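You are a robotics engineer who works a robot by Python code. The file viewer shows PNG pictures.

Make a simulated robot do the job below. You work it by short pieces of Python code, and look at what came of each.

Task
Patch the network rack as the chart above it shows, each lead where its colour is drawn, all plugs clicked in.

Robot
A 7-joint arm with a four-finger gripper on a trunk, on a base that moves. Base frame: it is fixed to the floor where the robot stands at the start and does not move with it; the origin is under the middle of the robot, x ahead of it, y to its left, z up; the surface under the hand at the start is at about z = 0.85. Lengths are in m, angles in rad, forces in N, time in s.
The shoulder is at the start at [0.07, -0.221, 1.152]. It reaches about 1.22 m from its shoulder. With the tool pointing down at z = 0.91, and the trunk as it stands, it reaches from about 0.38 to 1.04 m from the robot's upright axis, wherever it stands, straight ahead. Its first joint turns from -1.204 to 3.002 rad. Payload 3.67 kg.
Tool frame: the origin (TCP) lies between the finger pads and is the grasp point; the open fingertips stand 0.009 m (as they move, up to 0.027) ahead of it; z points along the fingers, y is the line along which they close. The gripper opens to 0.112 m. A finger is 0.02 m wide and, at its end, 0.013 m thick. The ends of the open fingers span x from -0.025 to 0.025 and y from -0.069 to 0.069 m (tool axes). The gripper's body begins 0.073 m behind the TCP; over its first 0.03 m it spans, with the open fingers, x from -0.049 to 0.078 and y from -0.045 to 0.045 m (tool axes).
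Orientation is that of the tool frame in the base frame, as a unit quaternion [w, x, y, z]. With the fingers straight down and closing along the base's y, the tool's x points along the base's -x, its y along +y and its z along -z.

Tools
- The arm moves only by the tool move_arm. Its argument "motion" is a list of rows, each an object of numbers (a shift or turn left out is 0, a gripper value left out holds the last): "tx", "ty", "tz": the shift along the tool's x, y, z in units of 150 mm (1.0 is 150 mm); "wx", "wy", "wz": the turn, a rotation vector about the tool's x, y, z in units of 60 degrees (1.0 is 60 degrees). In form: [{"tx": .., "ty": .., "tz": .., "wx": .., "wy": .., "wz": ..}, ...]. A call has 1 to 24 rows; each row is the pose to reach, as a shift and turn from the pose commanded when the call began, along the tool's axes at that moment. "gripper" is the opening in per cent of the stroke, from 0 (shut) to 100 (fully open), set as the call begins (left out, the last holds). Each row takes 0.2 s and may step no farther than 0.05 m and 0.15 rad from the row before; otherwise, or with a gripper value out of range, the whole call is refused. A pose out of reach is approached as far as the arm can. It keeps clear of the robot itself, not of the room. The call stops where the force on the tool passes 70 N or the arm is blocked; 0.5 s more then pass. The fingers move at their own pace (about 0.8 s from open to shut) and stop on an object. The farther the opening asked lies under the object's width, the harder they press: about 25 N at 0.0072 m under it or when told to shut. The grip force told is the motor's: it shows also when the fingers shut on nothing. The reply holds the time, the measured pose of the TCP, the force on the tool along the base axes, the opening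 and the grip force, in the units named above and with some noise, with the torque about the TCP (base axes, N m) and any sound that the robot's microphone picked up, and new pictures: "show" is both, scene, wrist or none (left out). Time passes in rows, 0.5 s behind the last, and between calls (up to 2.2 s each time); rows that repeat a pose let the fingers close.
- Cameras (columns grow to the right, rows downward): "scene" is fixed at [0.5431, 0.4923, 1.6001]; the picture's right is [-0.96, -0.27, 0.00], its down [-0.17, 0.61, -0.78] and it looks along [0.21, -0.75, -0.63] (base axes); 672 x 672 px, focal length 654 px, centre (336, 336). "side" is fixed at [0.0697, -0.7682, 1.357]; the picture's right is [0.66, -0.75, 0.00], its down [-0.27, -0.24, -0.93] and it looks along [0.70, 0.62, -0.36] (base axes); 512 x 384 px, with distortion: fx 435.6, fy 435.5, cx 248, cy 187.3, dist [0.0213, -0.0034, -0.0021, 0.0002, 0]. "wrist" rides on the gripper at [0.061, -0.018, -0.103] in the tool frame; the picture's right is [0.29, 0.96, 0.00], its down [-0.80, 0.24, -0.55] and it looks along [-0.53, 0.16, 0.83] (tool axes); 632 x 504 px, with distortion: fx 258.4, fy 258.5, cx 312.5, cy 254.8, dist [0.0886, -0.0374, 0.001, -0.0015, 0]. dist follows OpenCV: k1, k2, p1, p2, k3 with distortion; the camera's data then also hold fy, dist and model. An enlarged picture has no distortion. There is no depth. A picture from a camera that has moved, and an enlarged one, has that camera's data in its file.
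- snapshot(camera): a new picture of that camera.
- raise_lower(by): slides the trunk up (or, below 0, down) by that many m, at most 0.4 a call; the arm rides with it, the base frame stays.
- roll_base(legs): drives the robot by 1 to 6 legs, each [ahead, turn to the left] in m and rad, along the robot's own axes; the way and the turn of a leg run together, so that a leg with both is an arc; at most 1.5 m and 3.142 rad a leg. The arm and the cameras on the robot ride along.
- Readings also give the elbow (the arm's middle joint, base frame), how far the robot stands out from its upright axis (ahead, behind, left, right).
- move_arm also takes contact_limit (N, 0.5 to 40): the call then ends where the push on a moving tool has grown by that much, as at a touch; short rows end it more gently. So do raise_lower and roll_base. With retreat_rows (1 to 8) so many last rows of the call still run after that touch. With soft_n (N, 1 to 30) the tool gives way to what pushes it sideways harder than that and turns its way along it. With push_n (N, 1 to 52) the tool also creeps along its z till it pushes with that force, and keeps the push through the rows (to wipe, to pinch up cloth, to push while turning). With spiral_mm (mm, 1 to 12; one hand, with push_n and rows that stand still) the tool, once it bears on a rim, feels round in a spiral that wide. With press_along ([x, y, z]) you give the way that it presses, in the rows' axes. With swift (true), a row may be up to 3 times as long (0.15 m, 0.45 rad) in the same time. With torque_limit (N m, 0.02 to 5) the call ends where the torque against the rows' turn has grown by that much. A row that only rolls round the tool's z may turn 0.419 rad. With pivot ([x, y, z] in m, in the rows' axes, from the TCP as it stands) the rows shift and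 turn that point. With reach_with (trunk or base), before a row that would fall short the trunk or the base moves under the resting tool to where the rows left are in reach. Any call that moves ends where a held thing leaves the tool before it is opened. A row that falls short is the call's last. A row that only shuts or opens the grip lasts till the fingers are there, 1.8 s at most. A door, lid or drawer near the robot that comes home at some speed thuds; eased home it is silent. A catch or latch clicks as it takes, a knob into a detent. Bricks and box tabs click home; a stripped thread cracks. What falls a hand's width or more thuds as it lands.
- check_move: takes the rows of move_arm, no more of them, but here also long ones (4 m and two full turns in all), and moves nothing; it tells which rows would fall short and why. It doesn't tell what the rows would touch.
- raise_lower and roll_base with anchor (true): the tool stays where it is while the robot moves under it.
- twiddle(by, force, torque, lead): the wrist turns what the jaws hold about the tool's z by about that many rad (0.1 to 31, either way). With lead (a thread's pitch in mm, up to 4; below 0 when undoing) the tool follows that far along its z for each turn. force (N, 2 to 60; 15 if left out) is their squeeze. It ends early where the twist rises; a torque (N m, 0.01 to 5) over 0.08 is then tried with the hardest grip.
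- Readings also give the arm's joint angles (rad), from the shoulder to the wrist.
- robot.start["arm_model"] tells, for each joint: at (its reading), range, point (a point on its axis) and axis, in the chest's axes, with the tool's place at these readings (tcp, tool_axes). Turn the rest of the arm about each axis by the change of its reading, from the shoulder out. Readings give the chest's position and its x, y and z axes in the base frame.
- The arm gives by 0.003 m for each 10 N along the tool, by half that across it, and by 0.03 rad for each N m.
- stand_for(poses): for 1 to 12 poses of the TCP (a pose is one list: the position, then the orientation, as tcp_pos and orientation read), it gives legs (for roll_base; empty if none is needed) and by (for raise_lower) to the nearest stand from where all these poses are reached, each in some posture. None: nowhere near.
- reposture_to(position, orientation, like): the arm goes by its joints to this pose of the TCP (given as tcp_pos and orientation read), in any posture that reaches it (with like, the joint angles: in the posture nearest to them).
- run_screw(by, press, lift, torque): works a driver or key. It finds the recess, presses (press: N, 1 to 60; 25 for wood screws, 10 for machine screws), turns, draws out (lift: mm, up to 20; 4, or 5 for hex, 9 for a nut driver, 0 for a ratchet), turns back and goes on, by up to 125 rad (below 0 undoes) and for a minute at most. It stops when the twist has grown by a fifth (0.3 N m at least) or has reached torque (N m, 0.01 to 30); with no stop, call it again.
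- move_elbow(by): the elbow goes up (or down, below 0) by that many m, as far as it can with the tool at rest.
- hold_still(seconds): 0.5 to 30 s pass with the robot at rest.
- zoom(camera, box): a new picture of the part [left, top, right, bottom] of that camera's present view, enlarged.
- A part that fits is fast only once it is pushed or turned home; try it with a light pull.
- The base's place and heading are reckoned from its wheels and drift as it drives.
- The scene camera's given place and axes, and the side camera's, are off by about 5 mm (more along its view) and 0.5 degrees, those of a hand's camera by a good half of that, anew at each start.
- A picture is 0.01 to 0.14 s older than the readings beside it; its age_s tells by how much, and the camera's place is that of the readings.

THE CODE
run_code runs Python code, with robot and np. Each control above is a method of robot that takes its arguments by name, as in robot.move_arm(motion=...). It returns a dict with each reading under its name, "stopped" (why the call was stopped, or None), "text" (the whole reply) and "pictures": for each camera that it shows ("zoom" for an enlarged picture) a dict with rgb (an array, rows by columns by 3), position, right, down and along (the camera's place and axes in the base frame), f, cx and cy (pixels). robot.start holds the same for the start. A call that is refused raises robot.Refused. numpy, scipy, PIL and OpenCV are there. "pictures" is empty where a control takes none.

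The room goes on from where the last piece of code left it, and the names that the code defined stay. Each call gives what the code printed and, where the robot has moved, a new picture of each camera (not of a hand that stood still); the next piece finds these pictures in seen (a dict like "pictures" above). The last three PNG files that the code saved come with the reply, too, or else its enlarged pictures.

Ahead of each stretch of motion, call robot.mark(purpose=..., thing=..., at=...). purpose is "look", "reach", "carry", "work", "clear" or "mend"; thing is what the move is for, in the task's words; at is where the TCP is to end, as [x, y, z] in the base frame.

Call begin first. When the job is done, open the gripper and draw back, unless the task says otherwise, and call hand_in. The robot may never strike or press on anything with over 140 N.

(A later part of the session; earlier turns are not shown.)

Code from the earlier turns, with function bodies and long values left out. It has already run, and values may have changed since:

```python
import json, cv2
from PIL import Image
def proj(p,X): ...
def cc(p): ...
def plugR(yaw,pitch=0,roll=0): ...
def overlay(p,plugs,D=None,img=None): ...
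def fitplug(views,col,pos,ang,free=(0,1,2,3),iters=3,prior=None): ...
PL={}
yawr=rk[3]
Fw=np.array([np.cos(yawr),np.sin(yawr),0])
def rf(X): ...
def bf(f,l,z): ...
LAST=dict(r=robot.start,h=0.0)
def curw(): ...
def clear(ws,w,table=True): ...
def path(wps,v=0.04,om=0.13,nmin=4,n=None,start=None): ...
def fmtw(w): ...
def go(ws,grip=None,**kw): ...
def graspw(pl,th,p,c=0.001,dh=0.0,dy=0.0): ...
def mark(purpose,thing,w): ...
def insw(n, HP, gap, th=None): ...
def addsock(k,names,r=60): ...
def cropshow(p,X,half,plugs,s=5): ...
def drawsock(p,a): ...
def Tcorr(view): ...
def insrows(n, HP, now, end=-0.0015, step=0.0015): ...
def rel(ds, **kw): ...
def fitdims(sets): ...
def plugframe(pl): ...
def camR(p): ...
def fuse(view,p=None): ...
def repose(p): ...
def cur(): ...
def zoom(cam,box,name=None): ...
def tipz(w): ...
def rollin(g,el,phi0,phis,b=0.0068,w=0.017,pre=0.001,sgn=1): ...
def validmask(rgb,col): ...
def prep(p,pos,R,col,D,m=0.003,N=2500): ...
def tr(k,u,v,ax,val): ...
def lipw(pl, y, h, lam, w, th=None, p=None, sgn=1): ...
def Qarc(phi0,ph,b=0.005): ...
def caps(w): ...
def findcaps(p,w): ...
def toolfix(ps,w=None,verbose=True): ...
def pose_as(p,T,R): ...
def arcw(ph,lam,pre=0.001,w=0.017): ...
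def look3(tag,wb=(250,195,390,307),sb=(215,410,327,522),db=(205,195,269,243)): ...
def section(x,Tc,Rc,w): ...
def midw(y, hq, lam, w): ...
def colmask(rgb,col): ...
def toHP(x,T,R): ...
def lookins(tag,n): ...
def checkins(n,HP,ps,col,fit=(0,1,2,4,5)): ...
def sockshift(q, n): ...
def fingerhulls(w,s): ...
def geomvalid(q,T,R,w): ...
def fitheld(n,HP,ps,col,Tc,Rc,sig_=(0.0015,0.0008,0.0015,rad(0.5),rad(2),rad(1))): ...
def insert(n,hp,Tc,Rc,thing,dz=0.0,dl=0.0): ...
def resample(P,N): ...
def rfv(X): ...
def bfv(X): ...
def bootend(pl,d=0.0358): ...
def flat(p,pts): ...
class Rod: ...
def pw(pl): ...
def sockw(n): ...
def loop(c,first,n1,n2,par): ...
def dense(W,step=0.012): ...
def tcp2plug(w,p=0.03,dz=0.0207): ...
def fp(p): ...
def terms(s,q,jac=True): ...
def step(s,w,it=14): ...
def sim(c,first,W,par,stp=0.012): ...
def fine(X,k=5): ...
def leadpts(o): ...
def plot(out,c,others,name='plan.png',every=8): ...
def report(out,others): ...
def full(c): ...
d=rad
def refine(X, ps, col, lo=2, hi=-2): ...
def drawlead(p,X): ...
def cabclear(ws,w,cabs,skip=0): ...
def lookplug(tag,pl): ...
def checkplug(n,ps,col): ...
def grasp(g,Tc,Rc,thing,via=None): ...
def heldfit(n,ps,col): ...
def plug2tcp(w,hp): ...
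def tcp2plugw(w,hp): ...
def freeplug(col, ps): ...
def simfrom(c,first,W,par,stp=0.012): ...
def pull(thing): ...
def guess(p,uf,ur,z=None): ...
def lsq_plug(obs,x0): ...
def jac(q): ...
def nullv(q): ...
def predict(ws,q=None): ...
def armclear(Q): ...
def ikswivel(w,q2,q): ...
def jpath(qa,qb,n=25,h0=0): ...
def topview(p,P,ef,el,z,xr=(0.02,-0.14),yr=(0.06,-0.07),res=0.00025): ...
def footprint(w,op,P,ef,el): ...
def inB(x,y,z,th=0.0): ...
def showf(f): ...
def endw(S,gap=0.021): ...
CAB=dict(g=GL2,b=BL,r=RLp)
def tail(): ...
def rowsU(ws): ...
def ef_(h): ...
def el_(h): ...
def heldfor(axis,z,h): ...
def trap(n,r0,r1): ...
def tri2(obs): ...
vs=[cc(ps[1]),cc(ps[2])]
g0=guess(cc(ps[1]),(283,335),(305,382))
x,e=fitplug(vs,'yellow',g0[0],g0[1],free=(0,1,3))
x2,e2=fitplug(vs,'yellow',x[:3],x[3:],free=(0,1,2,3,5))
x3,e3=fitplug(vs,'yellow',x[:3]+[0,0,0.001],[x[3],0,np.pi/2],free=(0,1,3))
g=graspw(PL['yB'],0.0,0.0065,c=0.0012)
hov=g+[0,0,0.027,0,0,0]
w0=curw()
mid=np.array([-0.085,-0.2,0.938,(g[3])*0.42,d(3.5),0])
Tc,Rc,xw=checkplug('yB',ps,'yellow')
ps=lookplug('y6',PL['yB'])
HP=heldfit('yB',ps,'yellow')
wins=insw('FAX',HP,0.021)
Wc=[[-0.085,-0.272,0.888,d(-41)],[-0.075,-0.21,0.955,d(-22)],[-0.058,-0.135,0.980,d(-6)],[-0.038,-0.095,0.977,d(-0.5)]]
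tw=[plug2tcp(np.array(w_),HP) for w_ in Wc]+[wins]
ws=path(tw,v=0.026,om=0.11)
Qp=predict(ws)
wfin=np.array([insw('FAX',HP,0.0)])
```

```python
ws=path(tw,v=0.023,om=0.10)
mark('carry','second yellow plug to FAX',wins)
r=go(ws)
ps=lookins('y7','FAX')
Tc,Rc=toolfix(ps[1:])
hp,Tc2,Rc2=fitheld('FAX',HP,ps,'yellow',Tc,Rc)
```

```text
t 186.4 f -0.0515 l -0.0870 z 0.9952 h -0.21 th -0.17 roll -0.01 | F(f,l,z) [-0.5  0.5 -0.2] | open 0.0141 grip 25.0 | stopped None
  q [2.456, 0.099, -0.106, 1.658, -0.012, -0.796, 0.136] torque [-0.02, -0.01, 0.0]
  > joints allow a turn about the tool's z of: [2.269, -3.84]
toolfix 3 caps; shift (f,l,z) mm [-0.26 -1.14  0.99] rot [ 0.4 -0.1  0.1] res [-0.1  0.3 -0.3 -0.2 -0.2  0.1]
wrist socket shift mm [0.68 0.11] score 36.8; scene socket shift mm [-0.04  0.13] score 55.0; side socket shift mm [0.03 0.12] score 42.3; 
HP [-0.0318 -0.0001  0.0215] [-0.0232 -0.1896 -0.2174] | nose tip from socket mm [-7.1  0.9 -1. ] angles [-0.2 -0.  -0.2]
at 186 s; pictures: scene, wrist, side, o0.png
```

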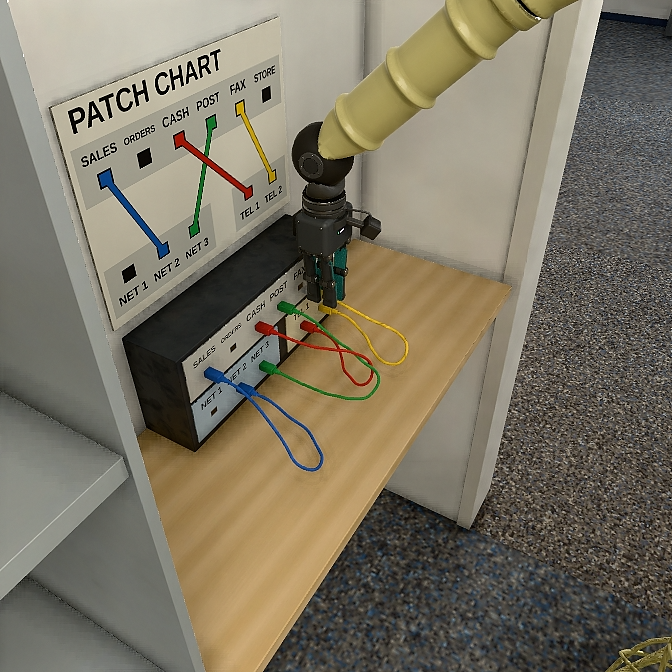

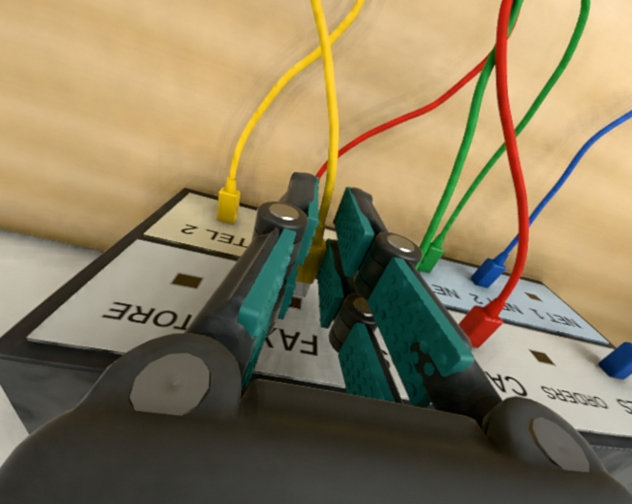

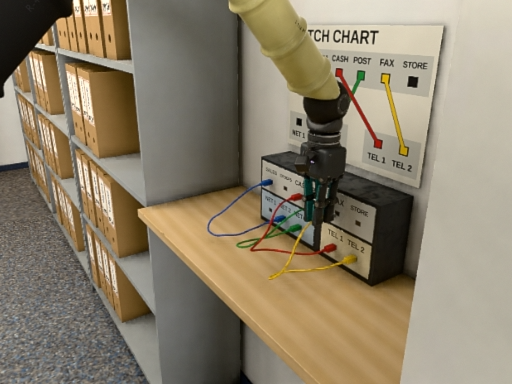

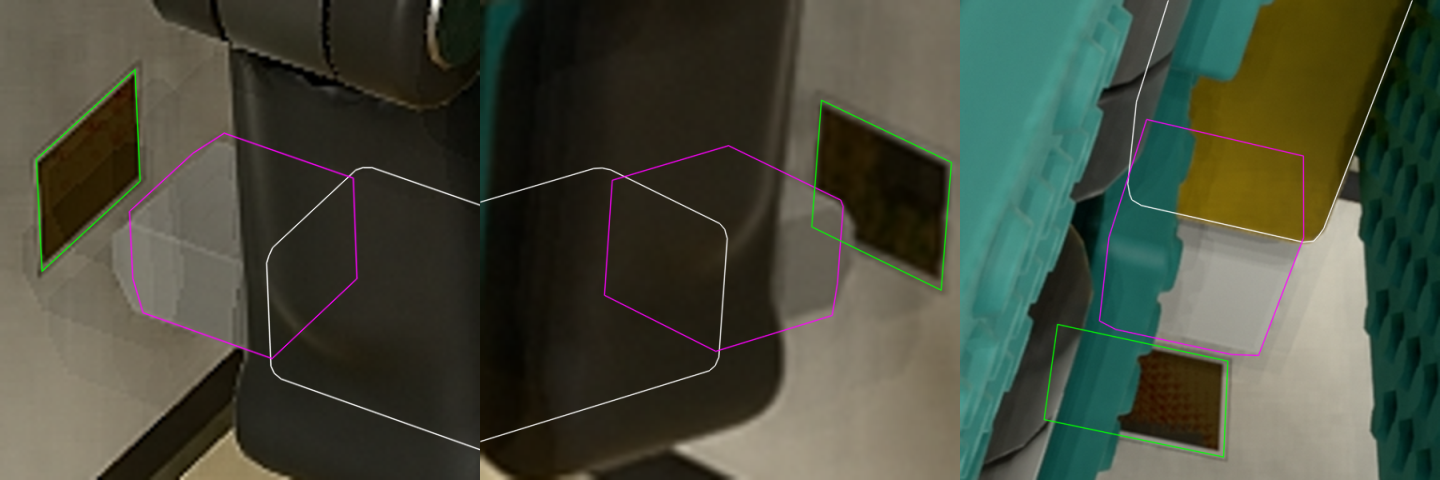

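```python
ok=insert('FAX',hp,Tc2,Rc2,'second yellow plug',dz=0.0003,dl=-0.0004)
print(ok)
if ok:
    F=np.array(LAST['r']['ft_force'])@Fw
    dd=(-F+5.0)*0.00040
    mark('work','light pull on yellow plug',curw()+[-dd,0,0,0,0,0])
    r=rel([[-dd*k,0,0] for k in (0.35,0.7,0.9,1.0)])
ps=lookins('y8','FAX')
```

```text
t 188.2 f -0.0401 l -0.0899 z 0.9976 h 0.39 th -0.38 roll 0.11 | F(f,l,z) [-4.4  2.6  1.1] | open 0.0141 grip 25.0 | stopped None
  q [2.442, 0.11, -0.105, 1.623, -0.017, -0.819, 0.122] torque [0.09, 0.05, 0.08]
  > joints allow a turn about the tool's z of: [2.618, -3.84]
t 189.8 f -0.0308 l -0.0901 z 0.9966 h 0.33 th -0.91 roll 0.06 | F(f,l,z) [-12.2   1.4  -0.9] | open 0.0141 grip 25.4 | stopped None
  q [2.424, 0.112, -0.105, 1.59, -0.017, -0.843, 0.122] torque [0.07, 0.22, 0.06]
  > joints allow a turn about the tool's z of: [2.793, -3.84]
  > heard: snap
True
t 190.6 f -0.0310 l -0.0902 z 0.9965 h 0.30 th -0.09 roll 0.15 | F(f,l,z) [ 6.   1.8 -2.2] | open 0.0141 grip 25.2 | stopped None
  q [2.433, 0.11, -0.106, 1.604, -0.017, -0.822, 0.124] torque [0.04, -0.03, 0.06]
  > joints allow a turn about the tool's z of: [2.618, -3.84]
at 191 s; pictures: scene, wrist, side, 371_zoom.png, 372_zoom.png, 373_zoom.png
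```

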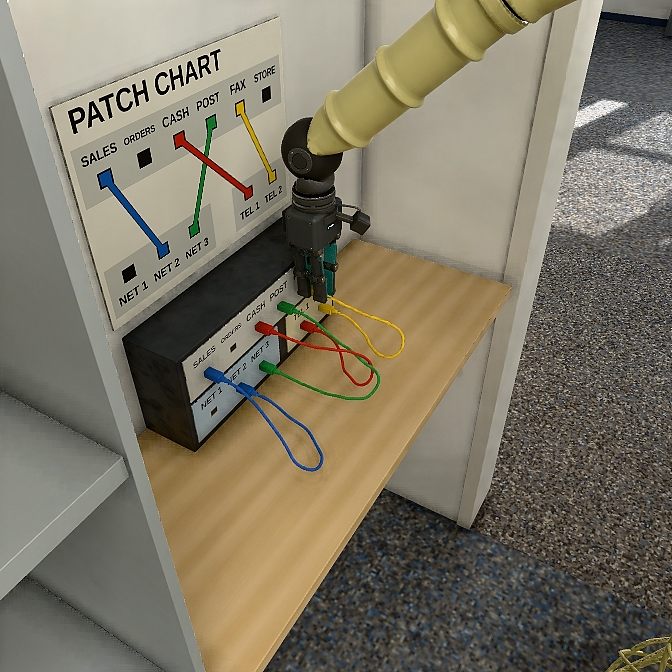

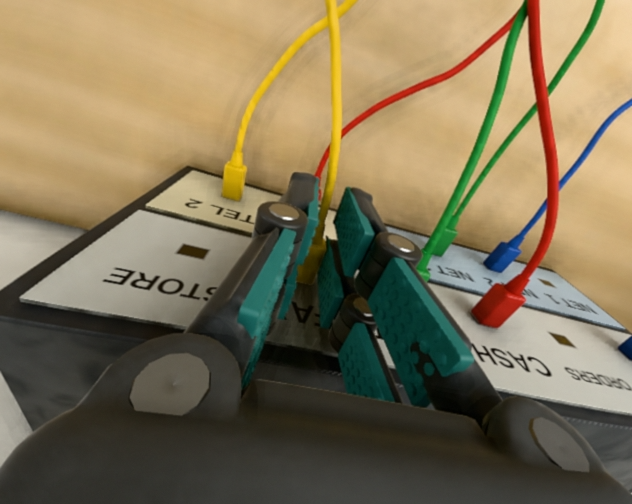

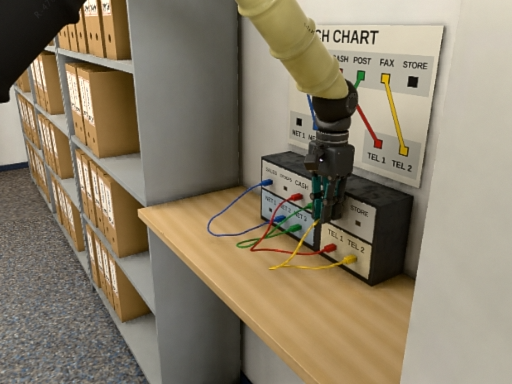

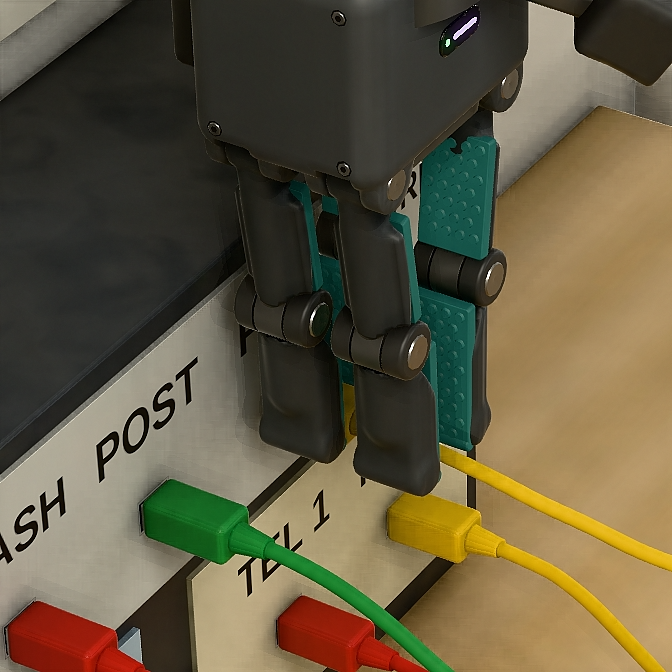

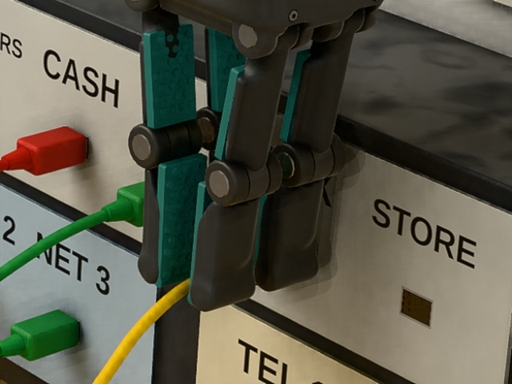

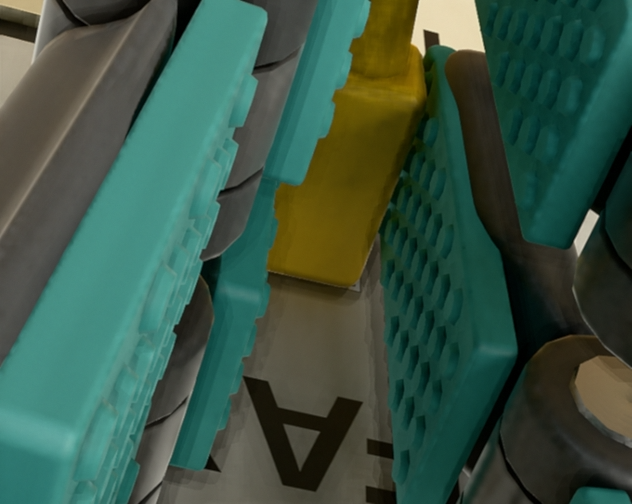

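```python
w0=curw()
endp=np.array([-0.22,-0.12,1.19,0,0,0])
ws=np.r_[[w0],path([w0+[-0.004,0,0.022,0,0,0],[-0.08,-0.096,1.08,0,0,0],endp],v=0.035)]
Qp=predict(ws); cl=clear(ws,0.05); cb=cabclear(ws,0.05,CAB); ac=armclear(Qp)
print(len(ws),cl,cb,ac,np.round(Qp[-1],2))
assert cb['g'][0]>0.01 and ac['right'][0]>0.08 and Qp[:,0].max()<2.95
mark('clear','yellow plug',endp)
r=go(ws,grip=0.05)
z1=zoom('side',[240,150,390,285],'z1.png'); z2=zoom('scene',[185,240,355,410],'z2.png'); z3=zoom('side',[280,20,450,190],'z3.png')
```

```text
13 {'rack': (0.0035, 'fingers', 0), 'back': (0.0632, 'wrist', 0), 'left': (0.4786, 'wrist', 2), 'right': (0.27, 'wrist', 12), 'table': (0.119, 'fingers', 0)} {'g': (0.019, 'fingers', 0), 'b': (0.158, 'fingers', 0), 'r': (0.072, 'fingers', 0)} {'left': (0.489, 2), 'right': (0.241, 0)} [ 2.95  0.05 -0.15  1.97 -0.03 -0.97  0.13]
t 194.9 f -0.2222 l -0.1194 z 1.1905 h -0.20 th -0.26 roll -0.05 | F(f,l,z) [ 0.4  0.3 -1.2] | open 0.0499 grip 0.0 | stopped None
  q [2.951, 0.049, -0.15, 1.977, -0.024, -0.972, 0.129] torque [-0.01, 0.01, 0.0]
  > joints allow a turn about the tool's z of: [1.222, -3.142]
at 195 s; pictures: scene, wrist, side, 376_zoom.png, 377_zoom.png, 378_zoom.png
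```

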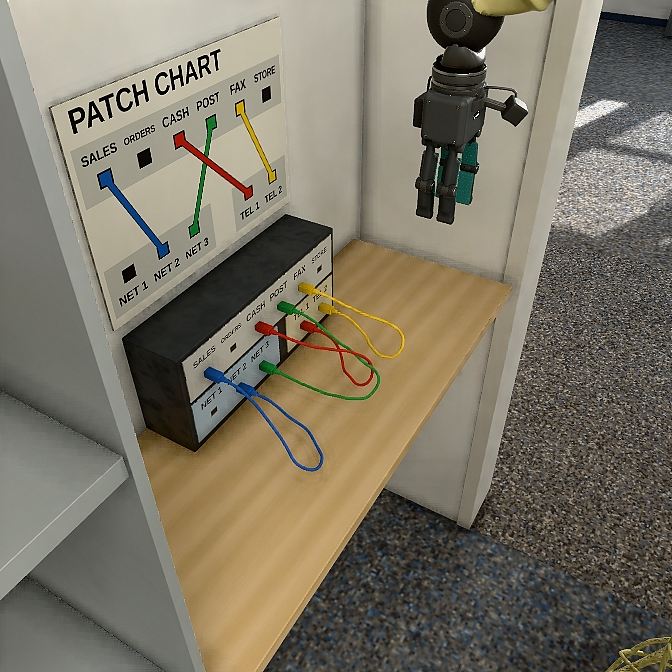

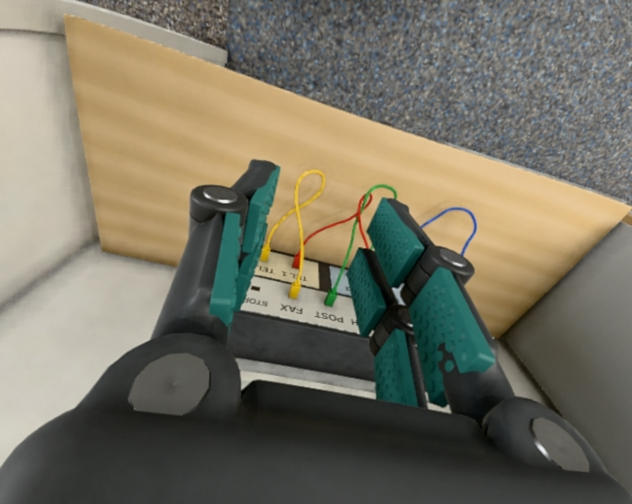

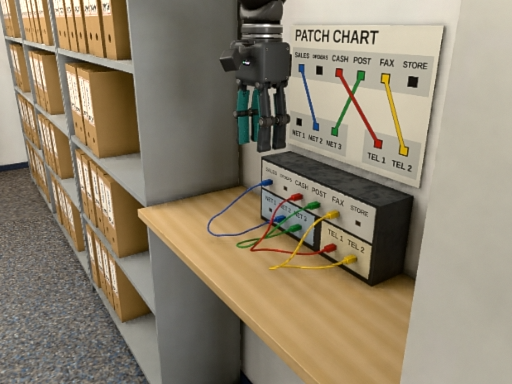

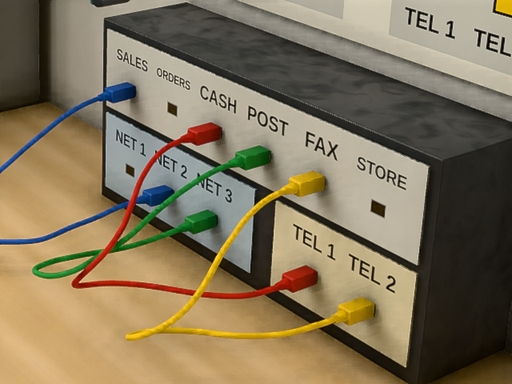

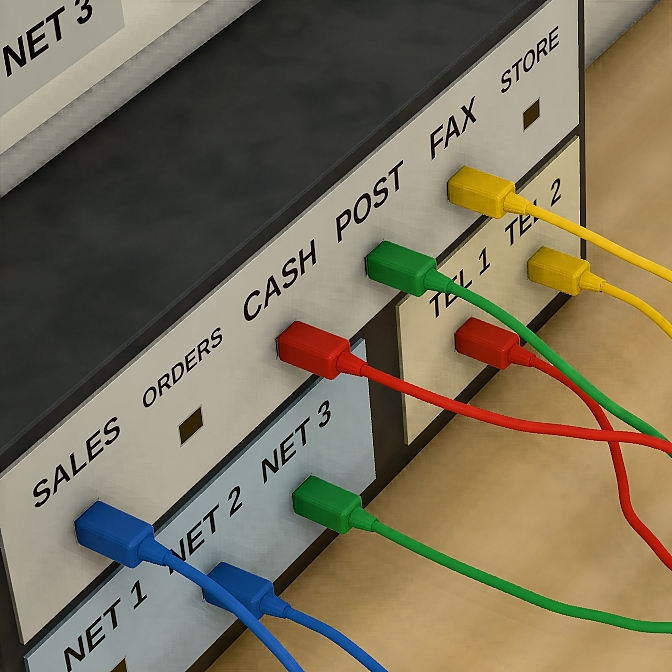

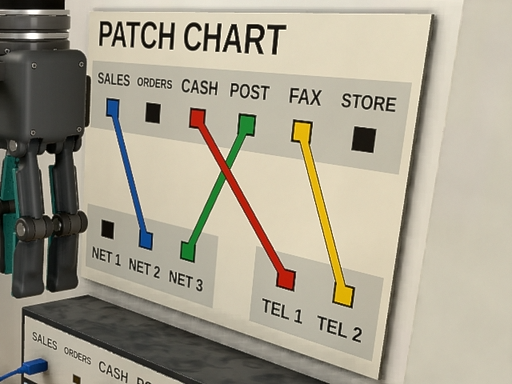

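```python
tiles=[]
for n,col in [('SALES','blue'),('NET2','blue'),('CASH','red'),('TEL1','red'),('POST','green'),('NET3','green'),('FAX','yellow'),('TEL2','yellow')]:
    S_=sockw(n); Xs=bf(S_[0],S_[1],S_[2]); vs=[]
    for cam,hw in (('scene',28),('side',24)):
        p=dict(seen[cam]); p['cam']=cam
        uv=proj(p,(Xs-0.012*Fw)[None])[0]
        k=1.0 if cam=='scene' else 0.75
        z=zoom(cam,[int(uv[0]-hw),int(uv[1]-hw*k),int(uv[0]+hw),int(uv[1]+hw*k)]); vs.append(cc(z))
    x,e=fitplug(vs,col,Xs,[yawr,0,0],free=(0,1,2))
    print(n,col,'front face from socket (f,l,z) mm',np.round((rf(x[:3])-S_[:3])*1000,1))
    tiles.append(cv2.resize(vs[0]['rgb'],(300,300)))
Image.fromarray(np.vstack([np.hstack(tiles[0::2]),np.hstack(tiles[1::2])])).save('final.png')
```

```text
SALES blue front face from socket (f,l,z) mm [ 0.   0.2 -0.8]
NET2 blue front face from socket (f,l,z) mm [0.1 0.2 1.1]
CASH red front face from socket (f,l,z) mm [-0.5  0.2 -0.1]
TEL1 red front face from socket (f,l,z) mm [ 0.2  0.  -0.3]
POST green front face from socket (f,l,z) mm [-0.5  0.  -0.1]
NET3 green front face from socket (f,l,z) mm [ 0.2  0.3 -0.8]
FAX yellow front face from socket (f,l,z) mm [ 0.3 -0.2 -0. ]
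TEL2 yellow front face from socket (f,l,z) mm [0.2 0.3 0.2]
at 195 s; pictures: final.png
```

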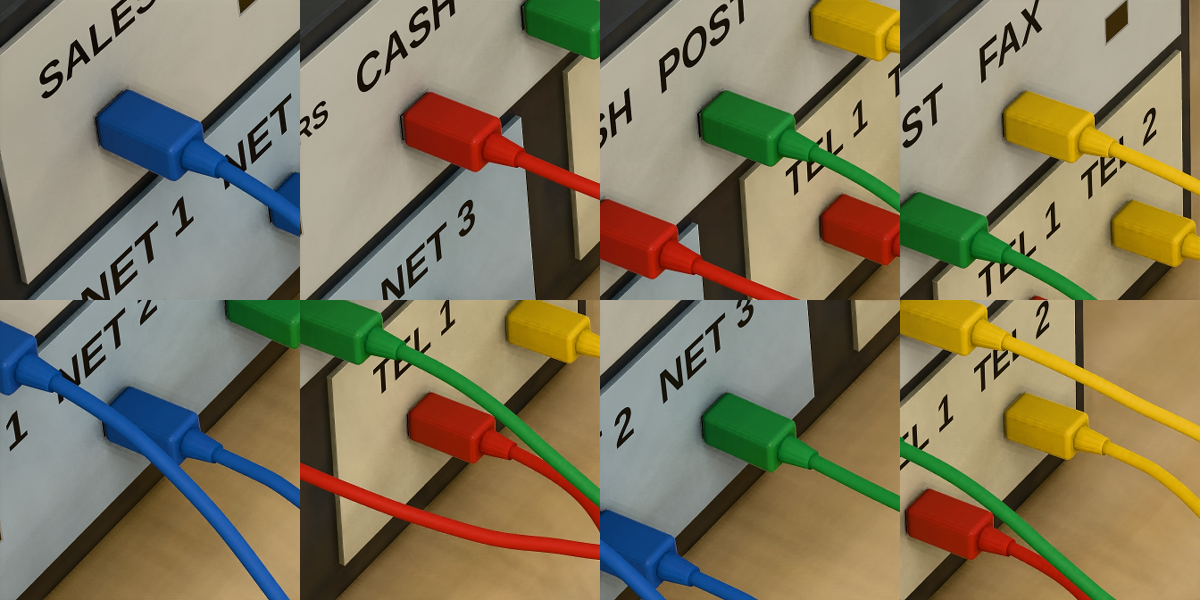

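Request:
hand_in()

```text
Handed in.
```

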